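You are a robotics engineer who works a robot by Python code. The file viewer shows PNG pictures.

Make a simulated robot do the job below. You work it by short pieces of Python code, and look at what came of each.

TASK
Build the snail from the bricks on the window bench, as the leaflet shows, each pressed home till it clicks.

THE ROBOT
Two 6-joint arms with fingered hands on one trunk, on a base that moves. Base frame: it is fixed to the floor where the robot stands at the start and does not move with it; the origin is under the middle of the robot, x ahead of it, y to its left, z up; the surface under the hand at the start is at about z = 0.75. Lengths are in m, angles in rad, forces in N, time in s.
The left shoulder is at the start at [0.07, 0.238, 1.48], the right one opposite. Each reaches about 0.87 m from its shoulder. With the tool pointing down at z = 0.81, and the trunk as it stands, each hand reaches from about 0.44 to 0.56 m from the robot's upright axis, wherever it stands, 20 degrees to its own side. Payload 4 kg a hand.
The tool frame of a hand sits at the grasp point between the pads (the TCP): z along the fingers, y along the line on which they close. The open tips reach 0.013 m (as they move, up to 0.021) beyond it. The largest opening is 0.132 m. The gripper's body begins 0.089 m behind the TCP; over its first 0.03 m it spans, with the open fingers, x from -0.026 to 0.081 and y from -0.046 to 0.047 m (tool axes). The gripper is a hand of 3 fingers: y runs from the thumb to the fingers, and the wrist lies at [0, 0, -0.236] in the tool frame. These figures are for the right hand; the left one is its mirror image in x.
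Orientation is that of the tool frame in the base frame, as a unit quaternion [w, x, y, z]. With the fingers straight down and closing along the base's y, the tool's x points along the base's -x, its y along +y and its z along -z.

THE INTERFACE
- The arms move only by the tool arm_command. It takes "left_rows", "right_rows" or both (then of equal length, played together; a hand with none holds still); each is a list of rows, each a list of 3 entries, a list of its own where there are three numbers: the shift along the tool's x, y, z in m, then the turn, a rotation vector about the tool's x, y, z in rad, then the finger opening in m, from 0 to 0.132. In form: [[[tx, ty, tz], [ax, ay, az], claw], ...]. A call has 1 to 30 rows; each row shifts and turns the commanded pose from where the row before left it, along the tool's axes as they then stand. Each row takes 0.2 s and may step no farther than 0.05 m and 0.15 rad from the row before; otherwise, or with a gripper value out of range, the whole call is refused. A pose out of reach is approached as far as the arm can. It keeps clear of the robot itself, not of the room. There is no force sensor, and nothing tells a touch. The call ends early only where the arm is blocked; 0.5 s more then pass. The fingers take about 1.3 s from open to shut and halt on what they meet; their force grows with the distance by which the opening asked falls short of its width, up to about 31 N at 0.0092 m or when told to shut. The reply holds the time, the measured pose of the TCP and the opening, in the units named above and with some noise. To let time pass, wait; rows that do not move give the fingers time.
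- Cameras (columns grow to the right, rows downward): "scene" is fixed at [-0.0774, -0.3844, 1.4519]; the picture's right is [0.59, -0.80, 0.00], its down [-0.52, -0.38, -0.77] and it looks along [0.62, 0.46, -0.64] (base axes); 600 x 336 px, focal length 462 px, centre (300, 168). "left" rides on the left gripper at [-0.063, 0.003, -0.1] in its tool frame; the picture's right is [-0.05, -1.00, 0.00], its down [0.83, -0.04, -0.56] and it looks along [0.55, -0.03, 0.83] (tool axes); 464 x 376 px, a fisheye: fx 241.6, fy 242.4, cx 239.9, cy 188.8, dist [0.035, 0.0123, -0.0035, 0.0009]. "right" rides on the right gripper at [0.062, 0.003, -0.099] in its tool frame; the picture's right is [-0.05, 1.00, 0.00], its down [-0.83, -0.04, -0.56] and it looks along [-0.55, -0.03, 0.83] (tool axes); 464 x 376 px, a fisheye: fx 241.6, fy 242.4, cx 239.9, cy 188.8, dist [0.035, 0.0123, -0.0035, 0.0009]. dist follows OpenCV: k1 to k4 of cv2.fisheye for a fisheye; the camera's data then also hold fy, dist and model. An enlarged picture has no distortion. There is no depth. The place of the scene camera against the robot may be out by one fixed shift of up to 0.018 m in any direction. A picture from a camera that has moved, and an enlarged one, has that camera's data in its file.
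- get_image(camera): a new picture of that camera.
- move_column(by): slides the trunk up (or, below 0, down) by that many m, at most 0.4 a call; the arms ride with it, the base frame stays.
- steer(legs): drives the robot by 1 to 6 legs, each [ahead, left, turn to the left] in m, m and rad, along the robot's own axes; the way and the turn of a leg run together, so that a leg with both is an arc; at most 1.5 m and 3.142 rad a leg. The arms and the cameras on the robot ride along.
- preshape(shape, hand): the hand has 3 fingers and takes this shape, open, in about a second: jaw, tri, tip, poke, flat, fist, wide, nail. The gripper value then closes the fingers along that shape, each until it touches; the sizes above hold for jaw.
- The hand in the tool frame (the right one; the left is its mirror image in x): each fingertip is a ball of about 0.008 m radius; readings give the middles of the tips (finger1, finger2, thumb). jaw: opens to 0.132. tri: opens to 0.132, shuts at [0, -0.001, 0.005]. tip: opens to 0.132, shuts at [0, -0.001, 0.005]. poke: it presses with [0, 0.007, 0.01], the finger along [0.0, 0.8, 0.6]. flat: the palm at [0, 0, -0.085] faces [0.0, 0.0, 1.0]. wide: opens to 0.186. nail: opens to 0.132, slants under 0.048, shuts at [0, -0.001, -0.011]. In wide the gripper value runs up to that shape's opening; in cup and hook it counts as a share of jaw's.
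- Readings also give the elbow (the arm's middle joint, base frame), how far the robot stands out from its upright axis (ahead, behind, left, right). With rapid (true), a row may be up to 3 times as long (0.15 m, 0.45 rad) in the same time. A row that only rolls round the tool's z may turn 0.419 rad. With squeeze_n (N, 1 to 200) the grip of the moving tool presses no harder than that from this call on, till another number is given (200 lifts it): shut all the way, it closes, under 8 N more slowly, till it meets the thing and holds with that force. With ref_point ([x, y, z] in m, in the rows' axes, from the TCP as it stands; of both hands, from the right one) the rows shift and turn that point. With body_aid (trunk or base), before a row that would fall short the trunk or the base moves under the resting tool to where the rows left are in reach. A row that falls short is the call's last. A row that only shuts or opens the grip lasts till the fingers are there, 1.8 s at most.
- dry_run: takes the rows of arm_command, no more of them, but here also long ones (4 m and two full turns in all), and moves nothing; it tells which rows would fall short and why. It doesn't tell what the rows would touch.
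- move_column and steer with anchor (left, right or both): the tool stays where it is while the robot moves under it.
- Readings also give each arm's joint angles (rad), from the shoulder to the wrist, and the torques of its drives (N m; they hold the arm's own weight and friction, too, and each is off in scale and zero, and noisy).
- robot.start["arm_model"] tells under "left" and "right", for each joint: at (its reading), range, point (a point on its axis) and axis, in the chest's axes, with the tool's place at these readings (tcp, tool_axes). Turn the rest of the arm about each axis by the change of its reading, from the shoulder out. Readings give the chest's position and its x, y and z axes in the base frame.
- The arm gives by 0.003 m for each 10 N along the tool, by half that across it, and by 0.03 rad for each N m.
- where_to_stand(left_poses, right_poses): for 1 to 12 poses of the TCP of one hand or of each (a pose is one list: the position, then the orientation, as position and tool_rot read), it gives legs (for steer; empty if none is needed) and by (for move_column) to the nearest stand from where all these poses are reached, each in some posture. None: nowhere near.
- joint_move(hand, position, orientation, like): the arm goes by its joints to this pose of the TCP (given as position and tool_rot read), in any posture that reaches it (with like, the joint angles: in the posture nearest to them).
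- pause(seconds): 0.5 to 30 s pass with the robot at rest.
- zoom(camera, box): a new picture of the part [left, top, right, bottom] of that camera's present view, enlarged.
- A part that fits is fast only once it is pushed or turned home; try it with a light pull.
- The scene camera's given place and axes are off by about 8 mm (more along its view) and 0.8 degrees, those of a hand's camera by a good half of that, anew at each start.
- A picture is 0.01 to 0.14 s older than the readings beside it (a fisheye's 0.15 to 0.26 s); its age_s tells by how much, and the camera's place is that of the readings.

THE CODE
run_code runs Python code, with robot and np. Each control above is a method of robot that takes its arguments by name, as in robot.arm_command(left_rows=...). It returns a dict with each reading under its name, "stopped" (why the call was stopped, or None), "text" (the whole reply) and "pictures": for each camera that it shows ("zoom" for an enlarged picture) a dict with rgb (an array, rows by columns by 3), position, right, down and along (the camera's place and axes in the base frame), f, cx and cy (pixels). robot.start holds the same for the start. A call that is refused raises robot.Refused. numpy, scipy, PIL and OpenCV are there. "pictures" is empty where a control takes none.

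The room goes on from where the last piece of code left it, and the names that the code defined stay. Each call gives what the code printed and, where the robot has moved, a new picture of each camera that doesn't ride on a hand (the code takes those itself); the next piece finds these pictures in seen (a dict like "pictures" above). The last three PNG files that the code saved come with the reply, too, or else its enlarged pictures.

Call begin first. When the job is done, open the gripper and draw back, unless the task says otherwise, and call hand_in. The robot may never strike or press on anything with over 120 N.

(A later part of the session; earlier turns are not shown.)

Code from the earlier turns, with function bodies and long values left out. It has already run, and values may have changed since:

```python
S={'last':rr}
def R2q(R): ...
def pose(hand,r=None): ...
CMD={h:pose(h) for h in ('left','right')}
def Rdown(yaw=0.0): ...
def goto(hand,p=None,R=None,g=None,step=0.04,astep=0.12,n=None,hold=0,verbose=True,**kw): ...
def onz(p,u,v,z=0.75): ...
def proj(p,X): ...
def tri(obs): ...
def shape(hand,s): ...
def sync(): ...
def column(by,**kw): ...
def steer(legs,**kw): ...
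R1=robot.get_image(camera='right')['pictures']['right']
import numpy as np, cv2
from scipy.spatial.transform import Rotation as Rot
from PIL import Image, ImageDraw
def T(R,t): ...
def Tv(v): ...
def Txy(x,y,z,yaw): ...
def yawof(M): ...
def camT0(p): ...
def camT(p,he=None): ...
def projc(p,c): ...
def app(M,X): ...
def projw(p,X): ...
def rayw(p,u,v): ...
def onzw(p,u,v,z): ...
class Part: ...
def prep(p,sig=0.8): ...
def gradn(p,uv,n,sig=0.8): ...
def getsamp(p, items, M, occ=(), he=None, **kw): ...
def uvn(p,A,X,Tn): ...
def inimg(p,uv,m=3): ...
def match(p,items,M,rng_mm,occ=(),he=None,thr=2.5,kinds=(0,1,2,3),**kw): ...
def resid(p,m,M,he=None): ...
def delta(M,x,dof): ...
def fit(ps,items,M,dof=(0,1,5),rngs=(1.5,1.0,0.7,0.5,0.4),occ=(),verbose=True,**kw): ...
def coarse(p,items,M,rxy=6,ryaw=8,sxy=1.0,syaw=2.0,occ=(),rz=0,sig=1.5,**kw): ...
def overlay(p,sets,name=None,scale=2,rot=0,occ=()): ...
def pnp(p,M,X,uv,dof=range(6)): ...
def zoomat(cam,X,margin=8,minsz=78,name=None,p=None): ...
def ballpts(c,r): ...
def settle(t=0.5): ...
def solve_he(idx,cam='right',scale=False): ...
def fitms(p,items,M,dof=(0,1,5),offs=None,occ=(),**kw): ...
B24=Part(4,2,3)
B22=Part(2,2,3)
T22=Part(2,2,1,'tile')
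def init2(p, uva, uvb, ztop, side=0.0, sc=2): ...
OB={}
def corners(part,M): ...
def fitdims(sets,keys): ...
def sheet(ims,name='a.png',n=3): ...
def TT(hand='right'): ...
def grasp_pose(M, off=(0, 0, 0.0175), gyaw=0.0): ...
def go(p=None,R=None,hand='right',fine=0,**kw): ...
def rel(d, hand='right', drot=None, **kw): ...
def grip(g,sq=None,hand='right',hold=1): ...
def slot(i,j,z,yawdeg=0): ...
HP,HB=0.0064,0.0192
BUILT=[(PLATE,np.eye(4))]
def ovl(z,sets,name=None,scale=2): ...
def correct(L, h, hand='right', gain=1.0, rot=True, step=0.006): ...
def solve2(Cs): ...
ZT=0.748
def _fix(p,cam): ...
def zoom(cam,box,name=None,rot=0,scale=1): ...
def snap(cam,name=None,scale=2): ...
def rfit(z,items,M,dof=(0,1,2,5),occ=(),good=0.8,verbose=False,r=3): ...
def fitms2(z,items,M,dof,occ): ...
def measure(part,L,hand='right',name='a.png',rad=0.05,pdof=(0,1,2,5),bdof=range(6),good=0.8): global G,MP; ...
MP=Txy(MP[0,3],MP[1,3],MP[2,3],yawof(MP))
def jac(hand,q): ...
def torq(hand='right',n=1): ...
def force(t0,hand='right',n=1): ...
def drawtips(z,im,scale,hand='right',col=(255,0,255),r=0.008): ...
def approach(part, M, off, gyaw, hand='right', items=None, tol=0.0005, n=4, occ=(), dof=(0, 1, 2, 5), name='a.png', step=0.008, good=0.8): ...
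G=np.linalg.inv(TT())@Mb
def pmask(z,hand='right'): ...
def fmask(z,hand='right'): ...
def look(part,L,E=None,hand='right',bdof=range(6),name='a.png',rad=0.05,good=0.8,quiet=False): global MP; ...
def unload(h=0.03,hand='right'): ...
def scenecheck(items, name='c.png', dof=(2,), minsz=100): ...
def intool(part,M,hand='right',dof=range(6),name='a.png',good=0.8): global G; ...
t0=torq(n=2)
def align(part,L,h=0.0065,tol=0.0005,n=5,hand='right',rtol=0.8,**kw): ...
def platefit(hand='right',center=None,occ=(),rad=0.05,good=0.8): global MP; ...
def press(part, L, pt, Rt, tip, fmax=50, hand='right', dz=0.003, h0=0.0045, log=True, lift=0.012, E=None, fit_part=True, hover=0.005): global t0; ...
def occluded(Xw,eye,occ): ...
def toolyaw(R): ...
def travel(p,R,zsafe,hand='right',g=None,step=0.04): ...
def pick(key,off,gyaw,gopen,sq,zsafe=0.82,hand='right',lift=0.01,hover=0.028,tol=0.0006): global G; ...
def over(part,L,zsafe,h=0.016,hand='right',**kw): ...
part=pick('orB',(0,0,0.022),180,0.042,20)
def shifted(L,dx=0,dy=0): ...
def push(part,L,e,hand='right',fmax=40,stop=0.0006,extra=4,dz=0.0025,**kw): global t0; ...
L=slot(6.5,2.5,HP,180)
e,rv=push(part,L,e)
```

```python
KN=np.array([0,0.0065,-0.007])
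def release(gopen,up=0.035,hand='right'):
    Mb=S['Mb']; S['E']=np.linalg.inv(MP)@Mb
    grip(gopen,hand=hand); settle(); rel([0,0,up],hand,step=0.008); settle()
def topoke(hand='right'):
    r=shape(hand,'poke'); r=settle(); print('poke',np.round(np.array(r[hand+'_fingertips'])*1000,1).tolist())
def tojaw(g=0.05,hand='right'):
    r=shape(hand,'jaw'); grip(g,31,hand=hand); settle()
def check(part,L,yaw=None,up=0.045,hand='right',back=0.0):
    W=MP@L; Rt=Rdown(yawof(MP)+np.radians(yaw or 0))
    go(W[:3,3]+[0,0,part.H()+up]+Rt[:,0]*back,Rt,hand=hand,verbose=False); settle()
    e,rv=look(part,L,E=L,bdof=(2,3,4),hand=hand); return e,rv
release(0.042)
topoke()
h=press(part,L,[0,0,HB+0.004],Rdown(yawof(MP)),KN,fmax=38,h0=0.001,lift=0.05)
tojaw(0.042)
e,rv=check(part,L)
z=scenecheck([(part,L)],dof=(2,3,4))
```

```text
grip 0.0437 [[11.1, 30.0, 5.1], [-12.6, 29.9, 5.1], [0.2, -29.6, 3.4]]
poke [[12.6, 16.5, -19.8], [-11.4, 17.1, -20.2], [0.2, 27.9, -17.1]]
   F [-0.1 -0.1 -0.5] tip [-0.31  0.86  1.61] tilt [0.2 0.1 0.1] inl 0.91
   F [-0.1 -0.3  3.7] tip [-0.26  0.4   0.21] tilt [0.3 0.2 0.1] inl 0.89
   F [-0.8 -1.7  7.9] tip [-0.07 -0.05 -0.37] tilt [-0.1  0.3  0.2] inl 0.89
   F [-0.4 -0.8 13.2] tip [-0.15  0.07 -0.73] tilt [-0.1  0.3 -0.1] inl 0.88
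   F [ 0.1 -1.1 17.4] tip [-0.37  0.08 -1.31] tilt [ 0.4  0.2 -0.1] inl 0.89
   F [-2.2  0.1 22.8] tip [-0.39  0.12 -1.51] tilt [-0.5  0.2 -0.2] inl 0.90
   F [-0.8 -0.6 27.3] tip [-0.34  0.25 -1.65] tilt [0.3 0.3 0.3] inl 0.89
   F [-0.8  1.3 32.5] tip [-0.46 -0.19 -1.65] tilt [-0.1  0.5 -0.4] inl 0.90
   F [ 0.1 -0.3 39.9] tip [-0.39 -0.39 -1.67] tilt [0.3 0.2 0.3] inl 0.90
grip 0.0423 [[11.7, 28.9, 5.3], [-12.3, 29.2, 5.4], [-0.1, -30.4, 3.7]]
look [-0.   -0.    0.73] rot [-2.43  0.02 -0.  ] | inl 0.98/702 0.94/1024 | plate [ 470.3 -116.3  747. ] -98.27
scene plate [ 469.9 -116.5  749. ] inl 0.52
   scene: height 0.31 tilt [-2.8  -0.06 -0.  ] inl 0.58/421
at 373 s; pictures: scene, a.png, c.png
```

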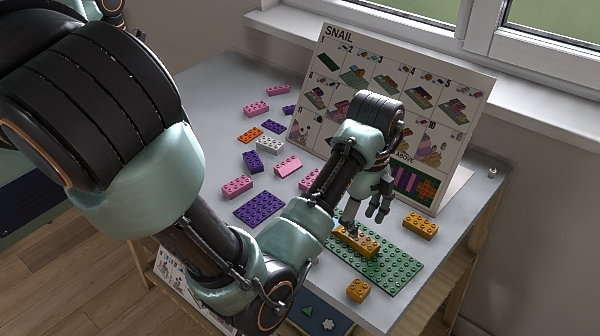

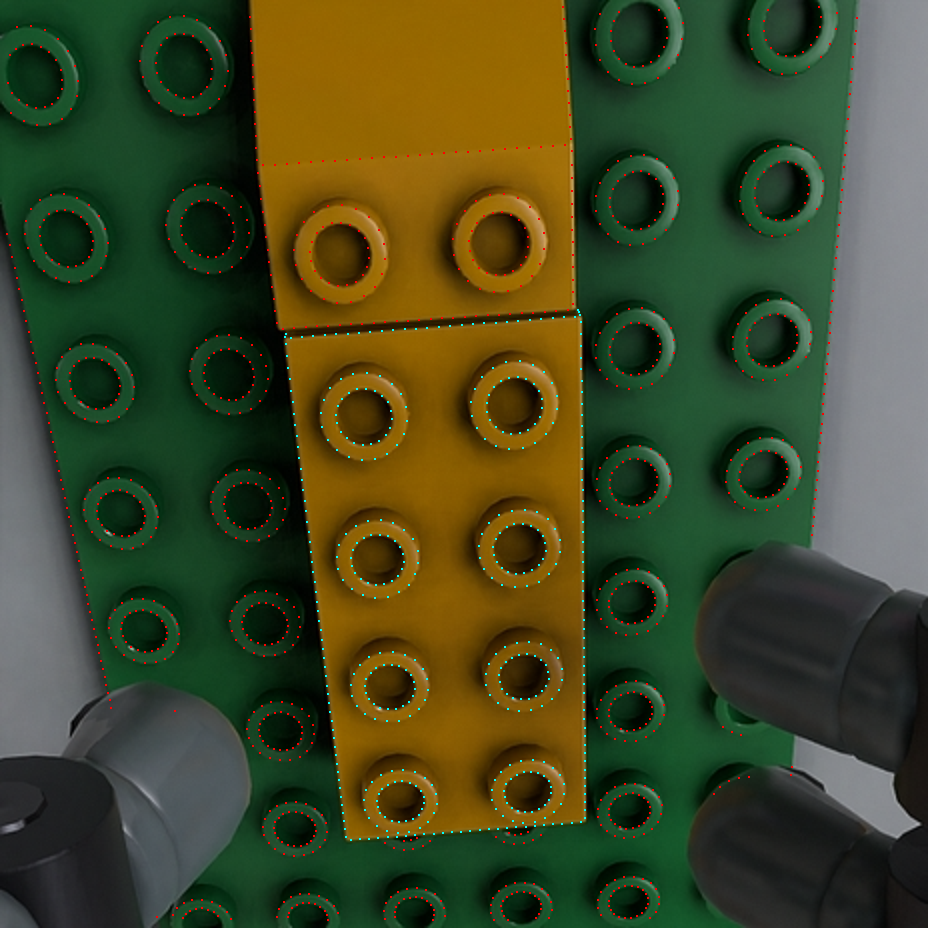

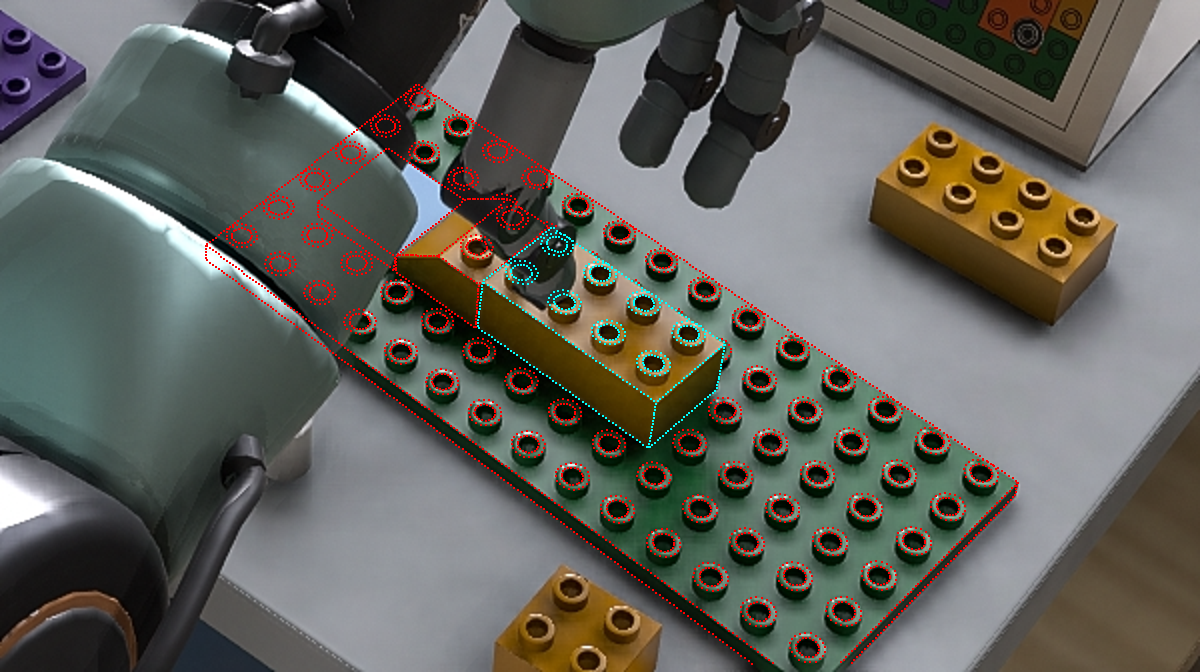

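```python
rel([0,0,0.02]); topoke()
z=zoomat('right',app(TT(),[[0,-0.03,-0.02],[0,0.035,-0.015]]),name='a.png')
print(z['f'],z['cx'],z['cy'])
A=np.linalg.inv(camT(z))@TT()
im=Image.open('a.png'); dr=ImageDraw.Draw(im)
for y in range(-30,41,10):
    for zz in range(-40,1,10):
        u,v=(projc(z,app(A,[0.009,y/1000,zz/1000]))[0]+.5)*2-.5; dr.ellipse([u-2,v-2,u+2,v+2],fill=(255,0,0)); dr.text((u+3,v),'%d,%d'%(y,zz),fill=(255,255,0))
im.save('a.png')
zs_=zoomat('scene',ballpts(pose('right')[0]+[0,0,0.01],0.04),minsz=60,name='c.png')
```

```text
poke [[11.8, 15.8, -19.6], [-12.9, 15.3, -20.3], [0.0, 27.1, -15.8]]
693.2 206.9 203.5
at 377 s; pictures: scene, a.png, c.png
```

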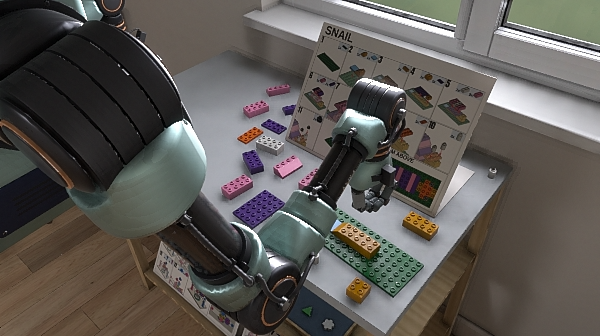

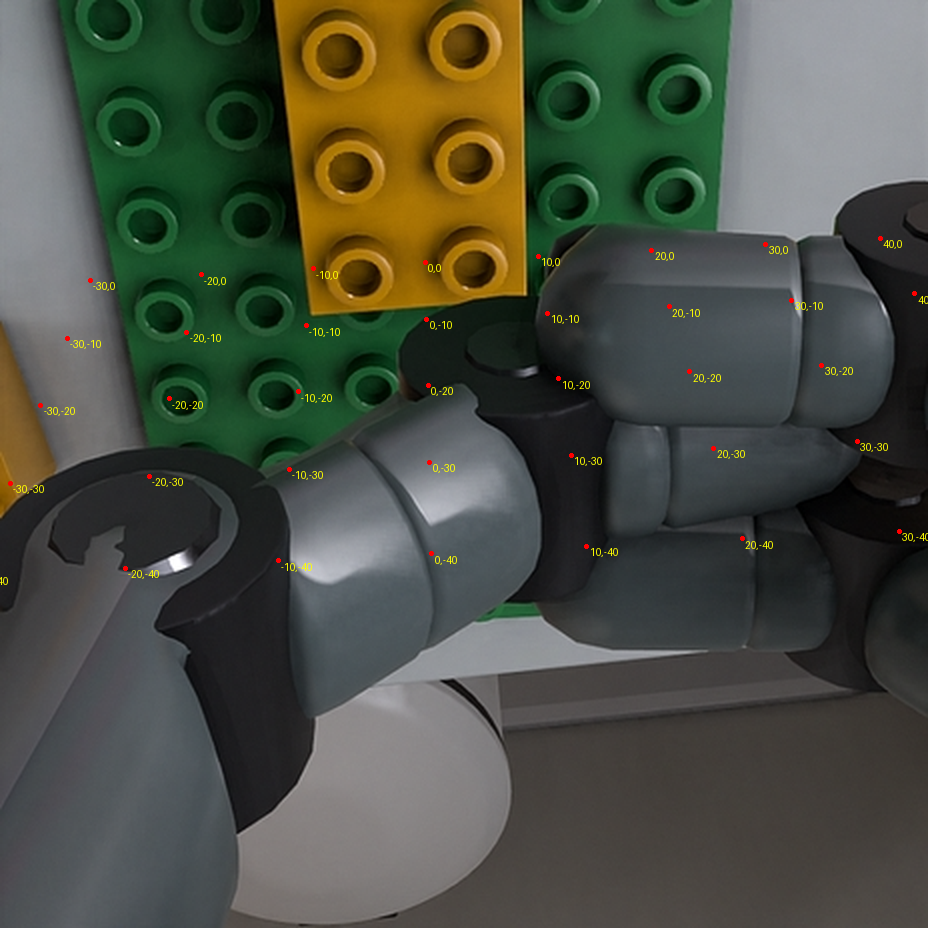

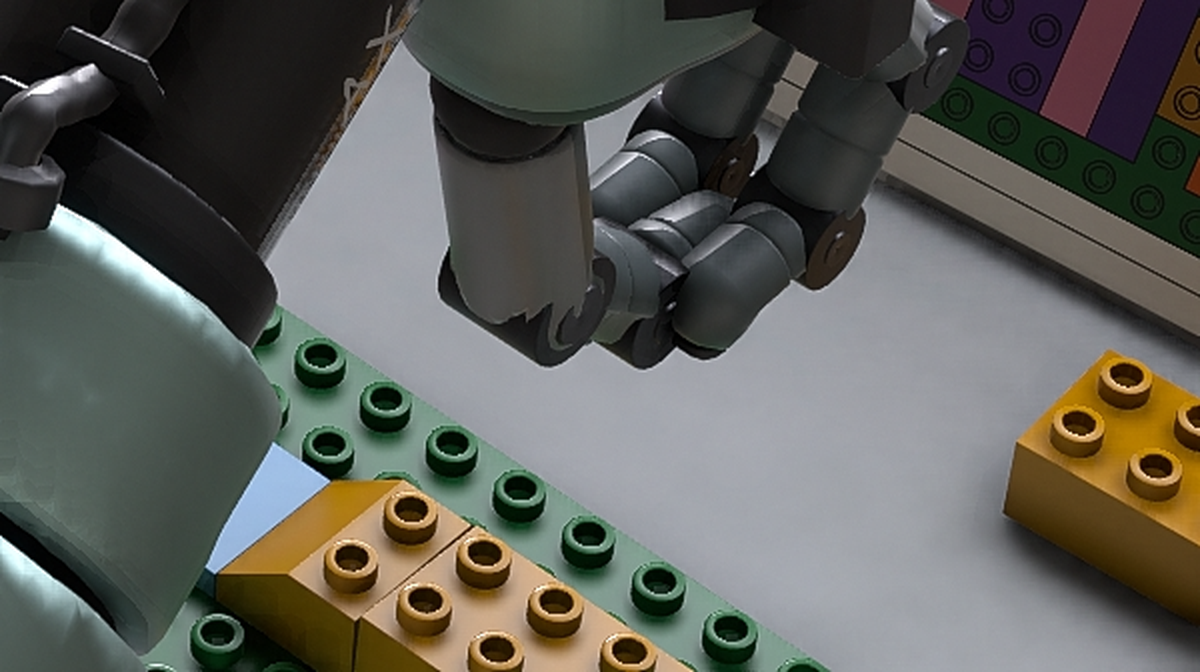

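```python
TH=np.radians(-17)
def kpose(yawdeg=0,th=TH):
    Rt=Rdown(yawof(MP)+np.radians(yawdeg))@Rot.from_euler('x',th).as_matrix()
    return Rt,np.array([0,0.0063,-0.0155])+0.0085*np.array([0,np.sin(th),np.cos(th)])
def kpress(part,L,dx=0,dy=0,fmax=35,h0=0.003,lift=0.012,yaw=0,top=None,log=False,**kw):
    Rt,tip=kpose(yaw); top=part.H()+(0 if part.kind=='tile' else 0.004) if top is None else top
    pt=L[:3,:3].T@np.array([dx/1000,dy/1000,top])
    h=press(part,L,pt,Rt,tip,fmax=fmax,h0=h0,lift=lift,log=log,**kw)
    print('press at',dx,dy,' '.join('%.0fN:%.1f'%(f,u*1000) for f,u in h)); return h
h=kpress(part,L,0,-3,fmax=35,h0=0.001,lift=0.05,log=True)
def level(hand='right'): go(None,Rdown(yawof(MP)),hand=hand,verbose=False)
level(); tojaw(0.042)
e,rv=check(part,L)
z=scenecheck([(part,L)],dof=(2,3,4))
```

```text
F [-0.3  0.   0.2] tip [-0.39 -0.24  1.46] tilt [ 0.4 -0.1 -0.2] inl 0.92
   F [ 1.  -0.4  2.9] tip [-0.52 -0.7   0.16] tilt [ 0.3 -0.1 -0.4] inl 0.93
   F [ 0.3 -0.7 11.6] tip [-0.47 -1.92  0.96] tilt [-0.   0.3 -0.3] inl 0.96
   F [-0.7 -0.4 14.5] tip [-0.37 -1.83 -0.16] tilt [-0.   0.1  0.1] inl 0.95
   F [ 0.2 -0.5 17.8] tip [-0.45 -1.8  -0.58] tilt [-0.   0.2  0.1] inl 0.95
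   F [-2.2 -2.8 23.7] tip [-0.41 -1.98 -1.04] tilt [ 0.1  0.3 -0.3] inl 0.96
   F [-1.6  1.4 27.2] tip [-0.5  -2.24 -1.35] tilt [0.2 0.4 0.1] inl 0.94
   F [-2.   0.3 33.3] tip [-0.49 -1.93 -1.6 ] tilt [0.1 0.1 0. ] inl 0.95
   F [-2.5 -0.4 36.6] tip [-0.46 -1.83 -1.59] tilt [-0.3 -0.3 -0. ] inl 0.85
press at 0 -3 0N:1.5 3N:0.2 12N:1.0 15N:-0.2 18N:-0.6 24N:-1.0 27N:-1.3 33N:-1.6 37N:-1.6
grip 0.0418 [[12.5, 28.1, 5.0], [-13.3, 29.2, 5.3], [0.3, -29.0, 3.7]]
look [-0.   -0.    0.13] rot [ 0.18 -0.19 -0.  ] | inl 0.98/700 0.94/1040 | plate [ 469.8 -117.1  747.4] -98.33
scene plate [ 470.2 -116.5  747.4] inl 0.52
   scene: height -0.10 tilt [ 0.1  -0.09 -0.  ] inl 0.58/421
at 399 s; pictures: scene, a.png, c.png
```

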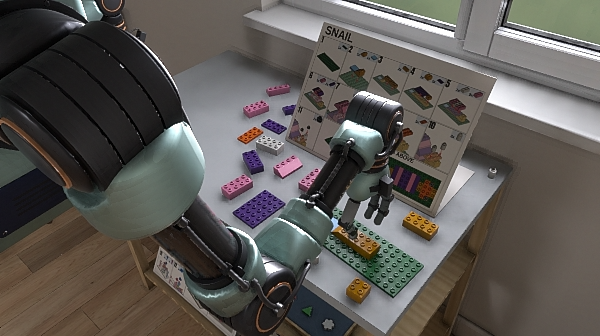

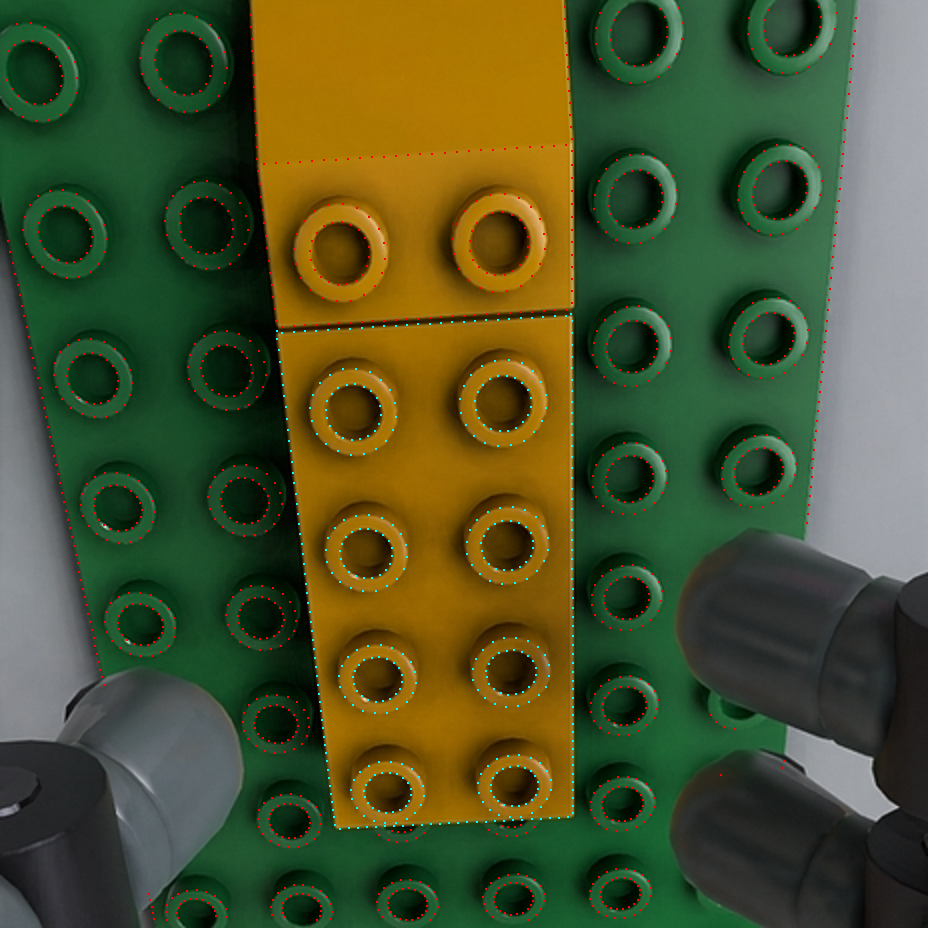

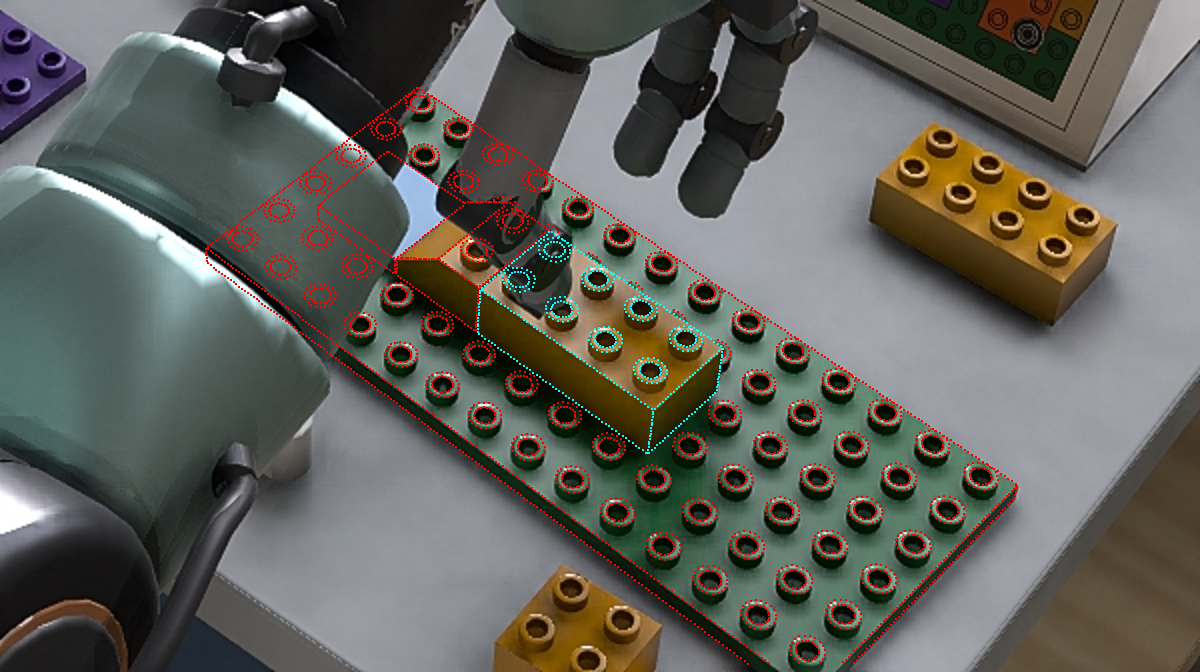

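```python
BUILT.append((B24,L))
part=pick('orA',(0,0,0.0225),180,0.042,20)
L=slot(10.5,2.5,HP,180)
def descend(part,L,bias,hs=(0.022,0.009),hand='right',**kw):
    bx,by=bias
    for h in hs:
        e,rv=align(part,shifted(L,bx,by),h=h,tol=0.0009,n=2,hand=hand,**kw)
        if S['slip'] or S['bad']: raise RuntimeError('slip or short')
    e,rv=align(part,shifted(L,bx*0.12,by*0.12),h=0.0062,tol=0.0005,n=4,hand=hand,**kw)
    if S['slip'] or S['bad']: raise RuntimeError('slip or short')
    e=e+np.array([bx,by,0])*0.12/1000
    return e,rv
e,rv=over(part,shifted(L,1.5),0.81,h=0.027)
e,rv=descend(part,L,(1.5,0))
e,rv=push(part,L,e,fmax=27,stop=0.002,extra=0)
```

```text
grasp [ 0.5845 -0.1853  0.7691] tool yaw -95.5
grip 0.0425 [[12.4, 28.2, 4.8], [-13.3, 29.2, 5.3], [-0.1, -30.4, 4.2]]
  to go [-1.5 -0.7 -6.3] [ 0.3  0.2 -0.2] inl 0.98/381
  to go [-0.4  0.2  0.3] [-0.  -0.2 -0.2] inl 0.98/381
  to go [ -0.4   0.2 -21.7] [-0.  -0.2 -0.2] inl 0.99/381
  to go [1.4 0.8 0.1] [-0.  -0.2 -0.2] inl 0.99/381
  to go [0.4 0.7 0.3] [0.3 0.4 0.3] inl 0.98/381
  to go [-0.5 -0.4  0.1] [-0.3  0.2 -0.2] inl 0.99/381
grip 0.0285 [[12.3, 22.0, 4.9], [-12.0, 21.6, 4.5], [0.2, -20.5, 3.2]]
in tool [-0.2  0.2 21.9] tilt [-0.2  0.7] yaw 0.7 world [ 584.5 -186.4  749.7] inl 0.99/353
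in tool [-0.3  0.2 22. ] tilt [-0.1  0.8] yaw 0.7 world [ 584.7 -185.9  758.6] inl 0.99/353
tool yaw -97.7 [ 0.4599 -0.1815  0.7757]
err [-0.94  0.53 26.9 ] rot [-0.07 -0.02  0.21] | inl 0.98/698 0.93/752 | plate [ 469.9 -117.8  747. ] -98.4 | G [-0.3  0.3 21.9]
err [ 0.29  0.07 22.07] rot [-0.21  0.21 -0.31] | inl 0.98/699 0.88/727 | plate [ 471.  -117.7  749.5] -98.31 | G [-0.3  0.3 21.9]
err [0.51 0.23 8.11] rot [0.4  0.05 0.2 ] | inl 0.94/699 0.91/648 | plate [ 470.9 -117.   748.9] -98.33 | G [-0.2  0.2 21.8]
err [ 1.04 -0.1   6.35] rot [-0.08 -0.22 -0.32] | inl 0.94/700 0.91/710 | plate [ 469.7 -117.5  748.1] -98.31 | G [-0.1  0.2 21.8]
err [-0.42  0.43  6.53] rot [-0.1   0.6   0.23] | inl 0.94/699 0.89/699 | plate [ 471.  -117.4  748.9] -98.34 | G [-0.1  0.3 21.7]
err [0.17 0.58 4.54] rot [-0.1   0.36  0.15] | inl 0.93/700 0.90/736 | plate [ 470.3 -117.5  747. ] -98.33 | G [-0.1  0.2 21.5]
     F [ 0.  -0.2  0.8]
err [-0.4  -0.02  3.93] rot [-0.12  0.25  0.  ] | inl 0.92/698 0.90/752 | plate [ 470.1 -118.6  748.1] -98.29 | G [-0.2  0.2 21.5]
     F [ 0.1 -0.7  3.7]
err [-0.35  0.    3.77] rot [0.05 0.25 0.03] | inl 0.92/698 0.90/742 | plate [ 470.1 -118.6  748.1] -98.25 | G [-0.1  0.2 21.1]
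     F [-0.3  0.3  7.1]
err [-0.29 -0.    3.5 ] rot [-0.02  0.1   0.01] | inl 0.92/700 0.88/716 | plate [ 470.5 -117.1  748.3] -98.45 | G [-0.1  0.1 20.9]
     F [-0.8  0.6 11.1]
err [-0.33  0.02  3.43] rot [-0.03  0.03  0.03] | inl 0.92/696 0.89/737 | plate [ 470.3 -117.1  748.3] -98.32 | G [-0.3  0.1 20.5]
     F [-1.1 -1.1 14.9]
err [-0.35  0.02  3.26] rot [-0.23  0.13  0.03] | inl 0.93/697 0.91/755 | plate [ 470.4 -118.4  747.8] -98.39 | G [-0.3  0.  20.2]
     F [-1.   0.7 17.8]
err [-0.39  0.    3.15] rot [-0.43  0.17  0.01] | inl 0.92/698 0.91/744 | plate [ 471.1 -118.   748.1] -98.42 | G [-0.2  0.  18.4]
     F [-0.9 -0.7 20.6]
err [-0.39 -0.02  3.09] rot [-0.62  0.1  -0.01] | inl 0.92/691 0.92/739 | plate [ 470.3 -117.4  748. ] -98.42 | G [-0.2  0.  17.1]
     F [-0.8 -0.8 22.3]
SLIP
     unloaded F [-1.4  1.3  5.1]
at 428 s; pictures: scene, a.png
```

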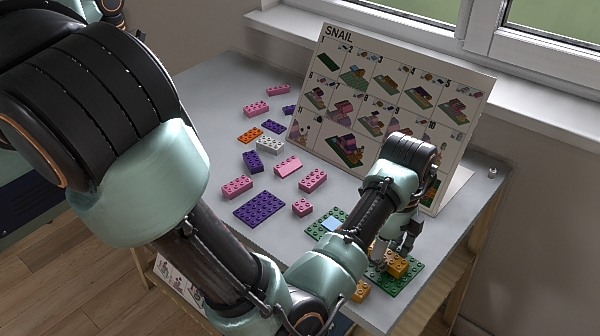

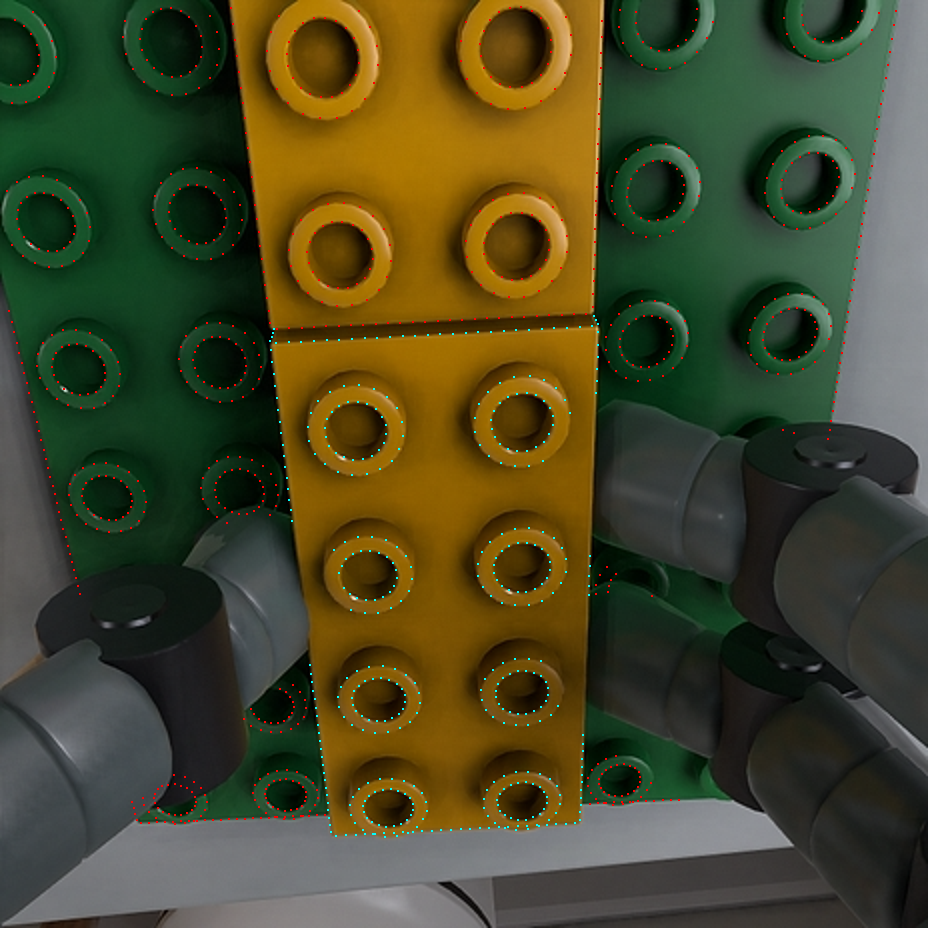

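```python
rel([0,0,0.002]); release(0.042)
topoke()
h=kpress(part,L,0,0,fmax=42,h0=0.003,lift=0.05)
level(); tojaw(0.042)
e,rv=check(part,L)
z=scenecheck([(part,L)],dof=(2,3,4))
```

```text
grip 0.0429 [[11.9, 28.0, 4.8], [-12.6, 27.3, 4.3], [0.2, -29.9, 4.3]]
poke [[12.5, 15.6, -21.6], [-12.0, 15.8, -20.8], [-0.2, 28.2, -17.2]]
press at 0 0 -1N:3.6 -1N:0.8 4N:-0.1 11N:0.5 17N:0.4 20N:-1.2 22N:-2.3 27N:-2.4 34N:-2.5 38N:-2.7 42N:-2.8
grip 0.0416 [[12.4, 29.0, 5.2], [-12.2, 28.9, 5.7], [-0.1, -30.2, 4.7]]
look [-0.   -0.    0.04] rot [-0.  -0.2 -0. ] | inl 0.98/700 0.95/991 | plate [ 471.5 -118.2  747.5] -98.22
scene plate [ 470.5 -118.   749. ] inl 0.35
   scene: height -0.16 tilt [-0.09 -0.05 -0.  ] inl 0.56/421
at 457 s; pictures: scene, a.png, c.png
```

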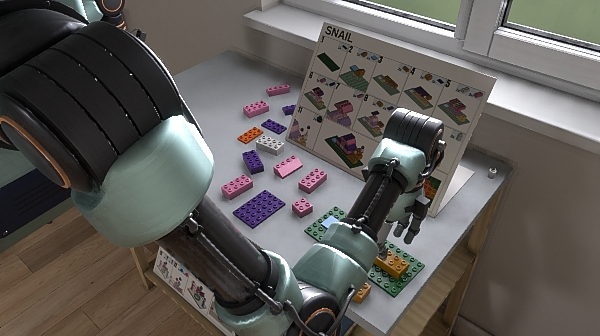

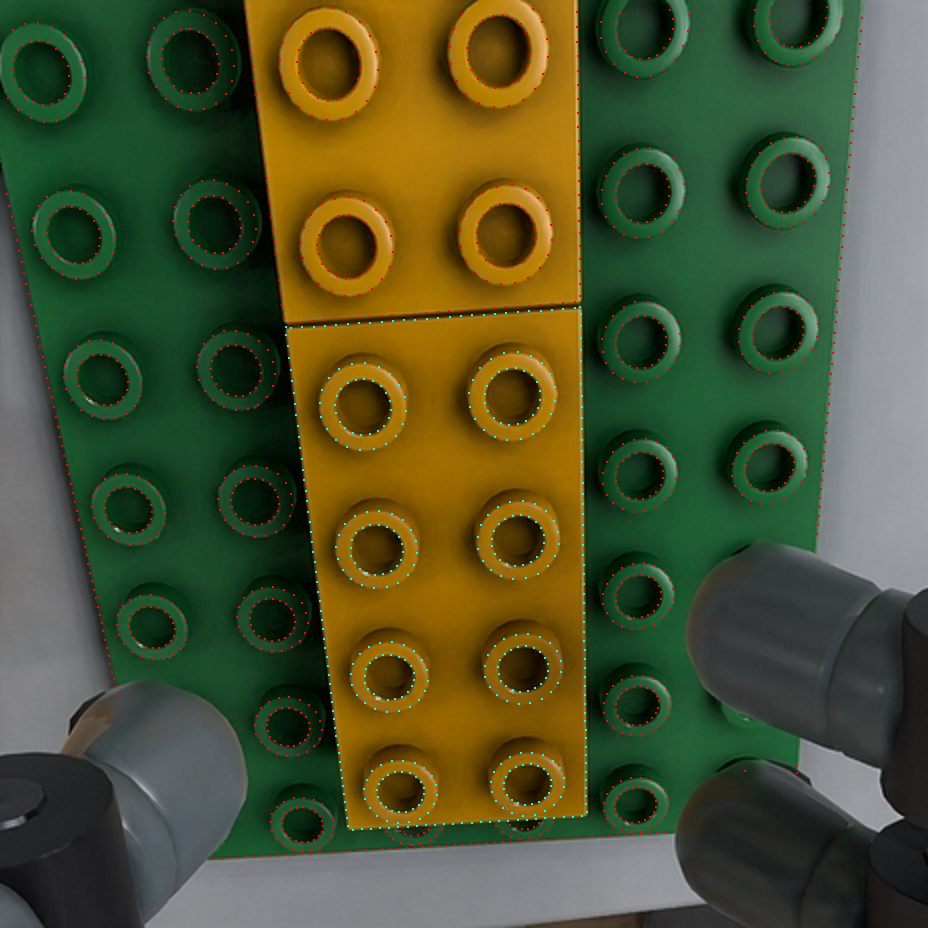

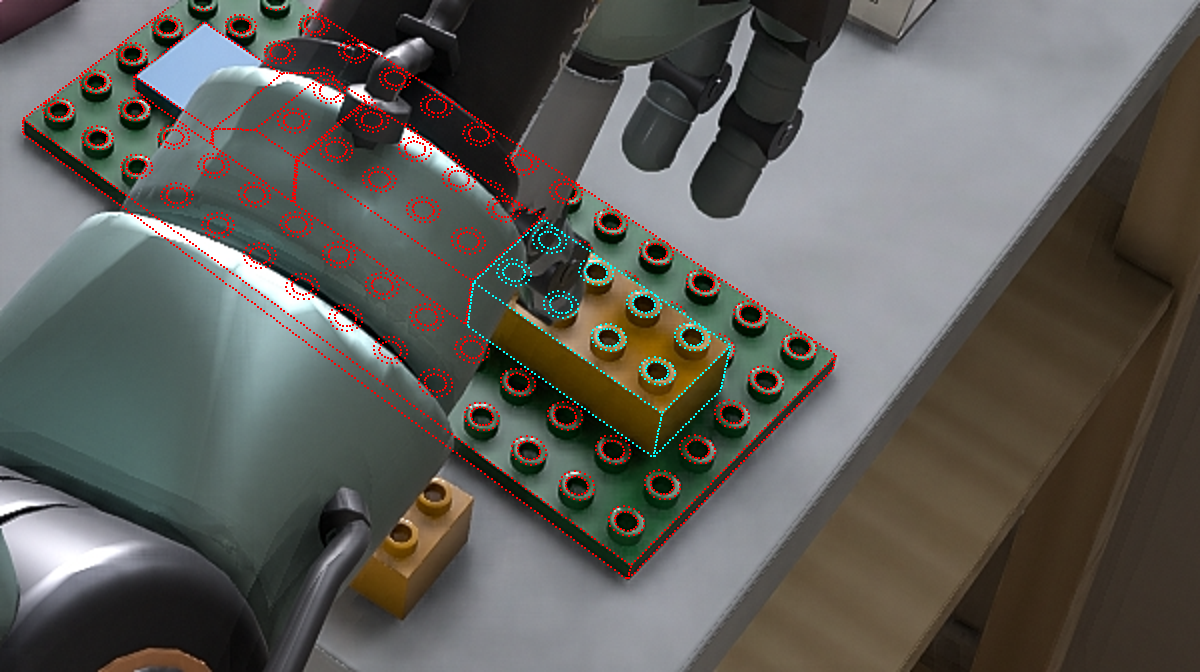

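```python
BUILT.append((B24,L))
column(0.05)
OB['or22']=[B22,init2(R1,(331,43),(365,39),0.0232,-0.008)]; print(OB['or22'][1][:3,3],np.degrees(yawof(OB['or22'][1])))
go([0.39,-0.17,0.83],Rdown(0)); settle()
p=snap('right'); im=ovl(p,[OB['or22']],'r.png')
```

```text
chest [0.003, 0.1478, 1.3196] stopped None R [0.4626, -0.1828, 0.8679] L [0.4787, 0.566, 0.9114]
[ 0.3775 -0.164   0.748 ] 87.51174662891393
right at [ 0.3908 -0.1692  0.8322] err mm [0.8 0.8 2.2] rot err [0.    0.004 0.002] grip 0.0417 t 462.2
at 463 s; pictures: scene, r.png
```

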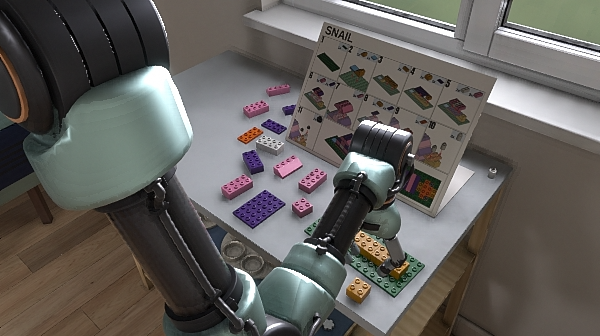

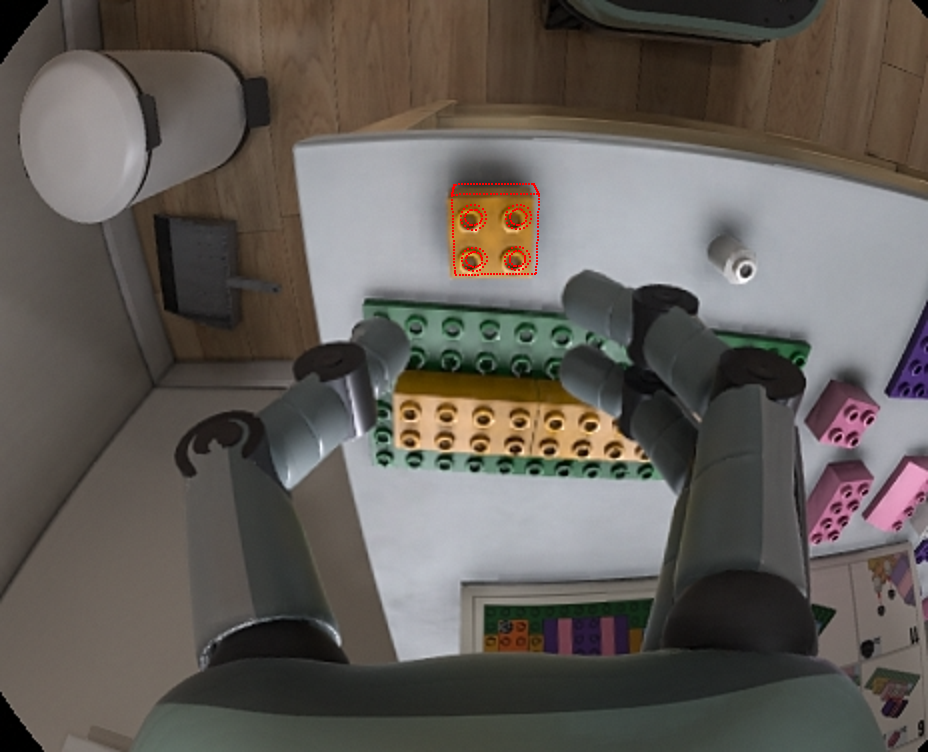

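```python
print('base front',[onzw(p,u/2,v/2,0.0).round(3) for u,v in ((560,32),(650,38),(770,44))],'bench',[onzw(p,u/2,v/2,ZT).round(3) for u,v in ((296,146),(700,150))],'leg',onzw(p,455/2,100/2,0))
part=pick('or22',(0,0,0.020),-90,0.042,28,zsafe=0.81)
L=slot(11.5,2.5,HP+HB,90)
e,rv=over(part,L,0.82,h=0.014)
e,rv=align(part,shifted(L,-0.3),h=0.0062,n=4)
if not S['slip']: e,rv=push(part,L,e,fmax=26,stop=0.0009,extra=8)
```

```text
base front [array([ 0.223, -0.015,  0.   ]), array([0.227, 0.153, 0.   ]), array([0.209, 0.407, 0.   ])] bench [array([ 0.339, -0.241,  0.748]), array([ 0.348, -0.078,  0.748])] leg [ 0.3426 -0.2104  0.    ]
grasp [ 0.3775 -0.164   0.768 ] tool yaw -2.5
grip 0.0417 [[12.4, 29.0, 5.2], [-12.2, 28.9, 5.7], [-0.1, -30.2, 4.7]]
  to go [ 1.  -0.9 -3.8] [ 0.1 -0.1 -0.1] inl 0.96/221
  to go [ 0.4  0.1 -0.3] [ 0.1 -0.1 -0.2] inl 0.96/221
  to go [  0.3   0.2 -22.2] [ 0.1 -0.1 -0.1] inl 0.97/221
  to go [-0.4  0.1 -0.3] [-0.1  0.1 -0.2] inl 0.92/221
grip 0.0274 [[11.9, 21.4, 4.7], [-12.0, 20.2, 4.7], [0.4, -22.2, 2.8]]
in tool [ 0.6 -0.4 19.2] tilt [-0.4  1.5] yaw 91.2 world [ 378.6 -166.4  748.9] inl 0.92/185
in tool [ 0.6 -0.3 19.3] tilt [-0.4  1.4] yaw 91.1 world [ 377.6 -165.7  758.9] inl 0.91/185
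tool yaw -97.1 [ 0.4599 -0.1979  0.7923]
err [-0.77 -0.41 13.98] rot [-0.12 -0.02 -0.02] | inl 0.97/375 0.95/906 | plate [ 471.9 -119.3  747.9] -98.42 | G [ 0.7 -0.4 19.1]
err [0.27 1.07 6.41] rot [-0.15 -0.13  0.01] | inl 0.97/372 0.95/866 | plate [ 471.9 -118.6  747.2] -98.43 | G [ 0.7 -0.5 19.1]
err [-0.15  0.35  6.6 ] rot [-0.16 -0.12 -0.01] | inl 0.97/372 0.95/865 | plate [ 471.2 -118.5  748.5] -98.42 | G [ 0.7 -0.5 19.2]
err [-0.04 -0.07  3.61] rot [ 0.39 -0.18 -0.01] | inl 0.97/372 0.95/819 | plate [ 472.2 -117.   748.2] -98.24 | G [ 0.6 -0.5 19.1]
     F [-0.2  0.1  0.6]
err [-0.02 -0.08  3.42] rot [ 0.39  0.05 -0.02] | inl 0.96/371 0.94/858 | plate [ 472.5 -117.   748.1] -98.34 | G [ 0.7 -0.5 19. ]
     F [-0.8  0.4  3.2]
err [ 0.02 -0.08  3.05] rot [-0.43 -0.21 -0.07] | inl 0.96/376 0.95/875 | plate [ 471.3 -117.9  747.6] -98.18 | G [ 0.7 -0.5 18.8]
     F [-1.   0.2  7.8]
err [ 0.02 -0.06  2.59] rot [ 0.81  0.3  -0.22] | inl 0.96/369 0.96/828 | plate [ 472.3 -117.4  747.7] -98.08 | G [ 0.7 -0.9 18.7]
     F [-0.3  0.  10.4]
err [-0.37  0.05  0.87] rot [ 1.85  0.27 -0.13] | inl 0.98/362 0.95/823 | plate [ 471.2 -117.2  746.8] -98.24 | G [ 1. -1. 18.]
     F [-2.  1. 11.]
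err [-0.31  0.03  0.73] rot [ 1.68  0.24 -0.11] | inl 0.98/366 0.94/831 | plate [ 471.3 -117.2  746.8] -98.17 | G [ 0.9 -0.9 17.9]
     F [-0.6 -2.  14.8]
err [-0.36 -0.03  0.41] rot [ 0.14  0.01 -0.07] | inl 0.98/369 0.94/835 | plate [ 471.8 -117.2  748.8] -98.26 | G [ 1.  -0.5 17. ]
     F [-0.9  0.9 18.3]
err [-0.33  0.    0.39] rot [ 0.11  0.23 -0.07] | inl 0.97/363 0.94/822 | plate [ 471.8 -117.1  748.9] -98.28 | G [ 0.9 -0.6 16.6]
     F [-2.5 -0.1 23.6]
     unloaded F [ 0.3 -0.3 -0.6]
at 489 s; pictures: scene, a.png
```

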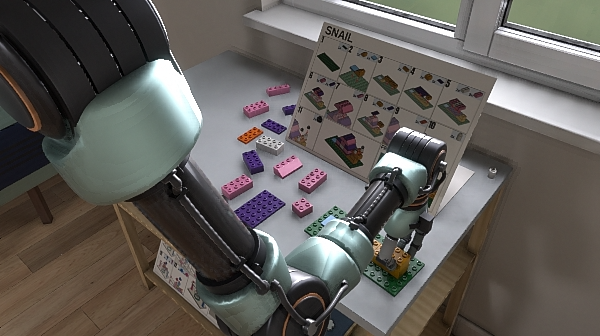

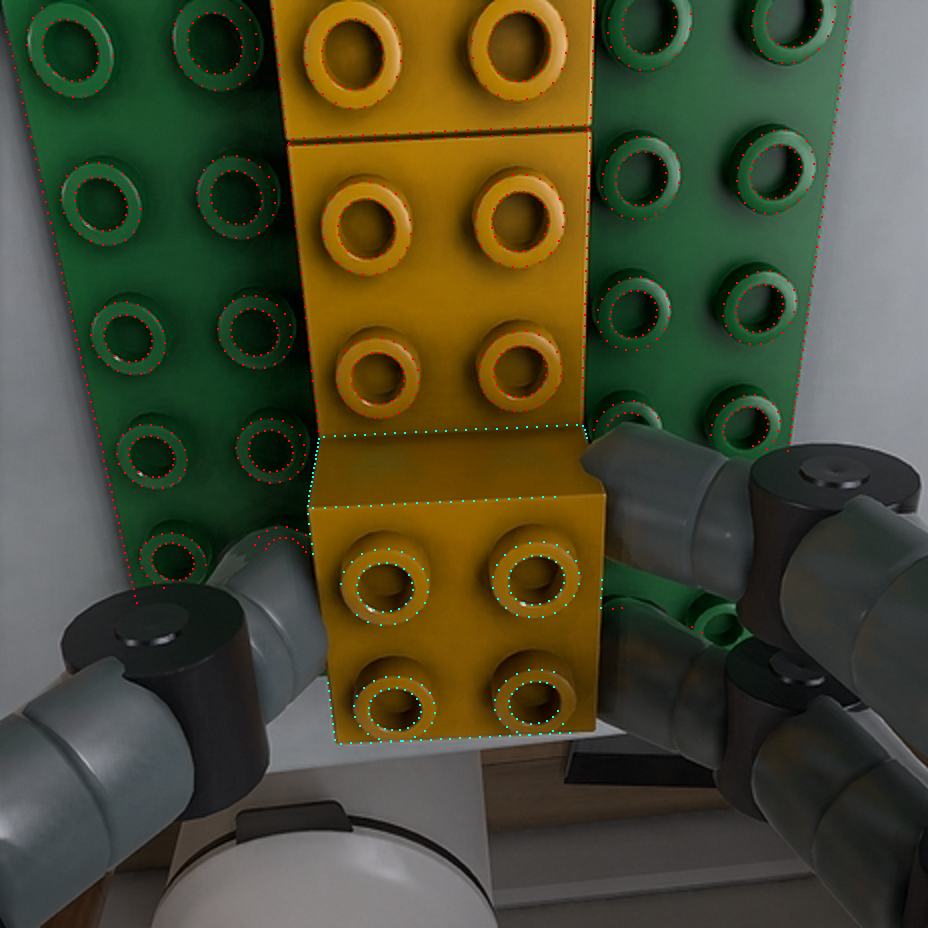

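```python
release(0.042,up=0.03)
e,rv=check(part,L)
z=scenecheck([(part,L)],dof=(2,3,4),name=None)
BUILT.append((B22,L))
go([0.47,-0.12,0.87],Rdown(0),verbose=False)
steer([[0,0.17,0]])
ims=[]
for s,gs in (('jaw',(0.064,0.096)),('nail',(0.05,0.06,0.07,0.08,0.09)),('wide',(0.096,))):
    shape('right',s)
    for g in gs:
        print(s,g,end=' '); grip(g); settle()
        z=zoomat('scene',ballpts(pose('right')[0]+[0,0,0.0],0.045),minsz=60); ims.append(z['rgb'])
sheet(ims,'a.png',2)
```

```text
grip 0.0425 [[12.0, 28.0, 5.4], [-11.9, 29.6, 4.7], [-0.3, -30.1, 3.6]]
look [-0.   -0.    0.05] rot [-0.04 -0.13 -0.  ] | inl 0.96/442 0.97/1040 | plate [ 471.9 -117.6  747.4] -97.99
scene plate [ 472.2 -116.9  748.4] inl 0.28
   scene: height -0.03 tilt [-0.17 -0.01 -0.  ] inl 0.63/245
base [-0.0004, 0.3144, 0.003] stopped None R [0.4708, 0.0513, 0.8715] L [0.4786, 0.7382, 0.9105] out [0.565, 0.235, 0.503, 0.335]
jaw 0.064 grip 0.0636 [[12.3, 40.3, 5.8], [-11.5, 39.6, 4.3], [-0.9, -41.7, 4.4]]
jaw 0.096 grip 0.093 [[12.6, 55.7, 5.1], [-12.2, 55.2, 4.6], [0.3, -56.8, 4.4]]
nail 0.05 grip 0.0501 [[11.2, 33.6, -10.6], [-12.8, 32.4, -9.9], [1.0, -34.2, -10.0]]
nail 0.06 grip 0.0599 [[12.7, 37.8, -2.9], [-12.7, 37.9, -3.0], [0.0, -38.2, -4.4]]
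nail 0.07 grip 0.0701 [[12.7, 42.5, 4.4], [-12.2, 43.0, 4.7], [-0.1, -43.9, 2.9]]
nail 0.08 grip 0.0779 [[12.5, 48.2, 5.6], [-11.9, 48.4, 4.6], [-0.4, -48.9, 4.0]]
nail 0.09 grip 0.0887 [[11.6, 52.4, 4.9], [-12.2, 52.9, 4.2], [0.7, -54.2, 3.3]]
wide 0.096 grip 0.0936 [[11.7, 55.8, 4.5], [-12.0, 55.6, 4.8], [-0.2, -56.9, 4.0]]
at 518 s; pictures: scene, a.png
```

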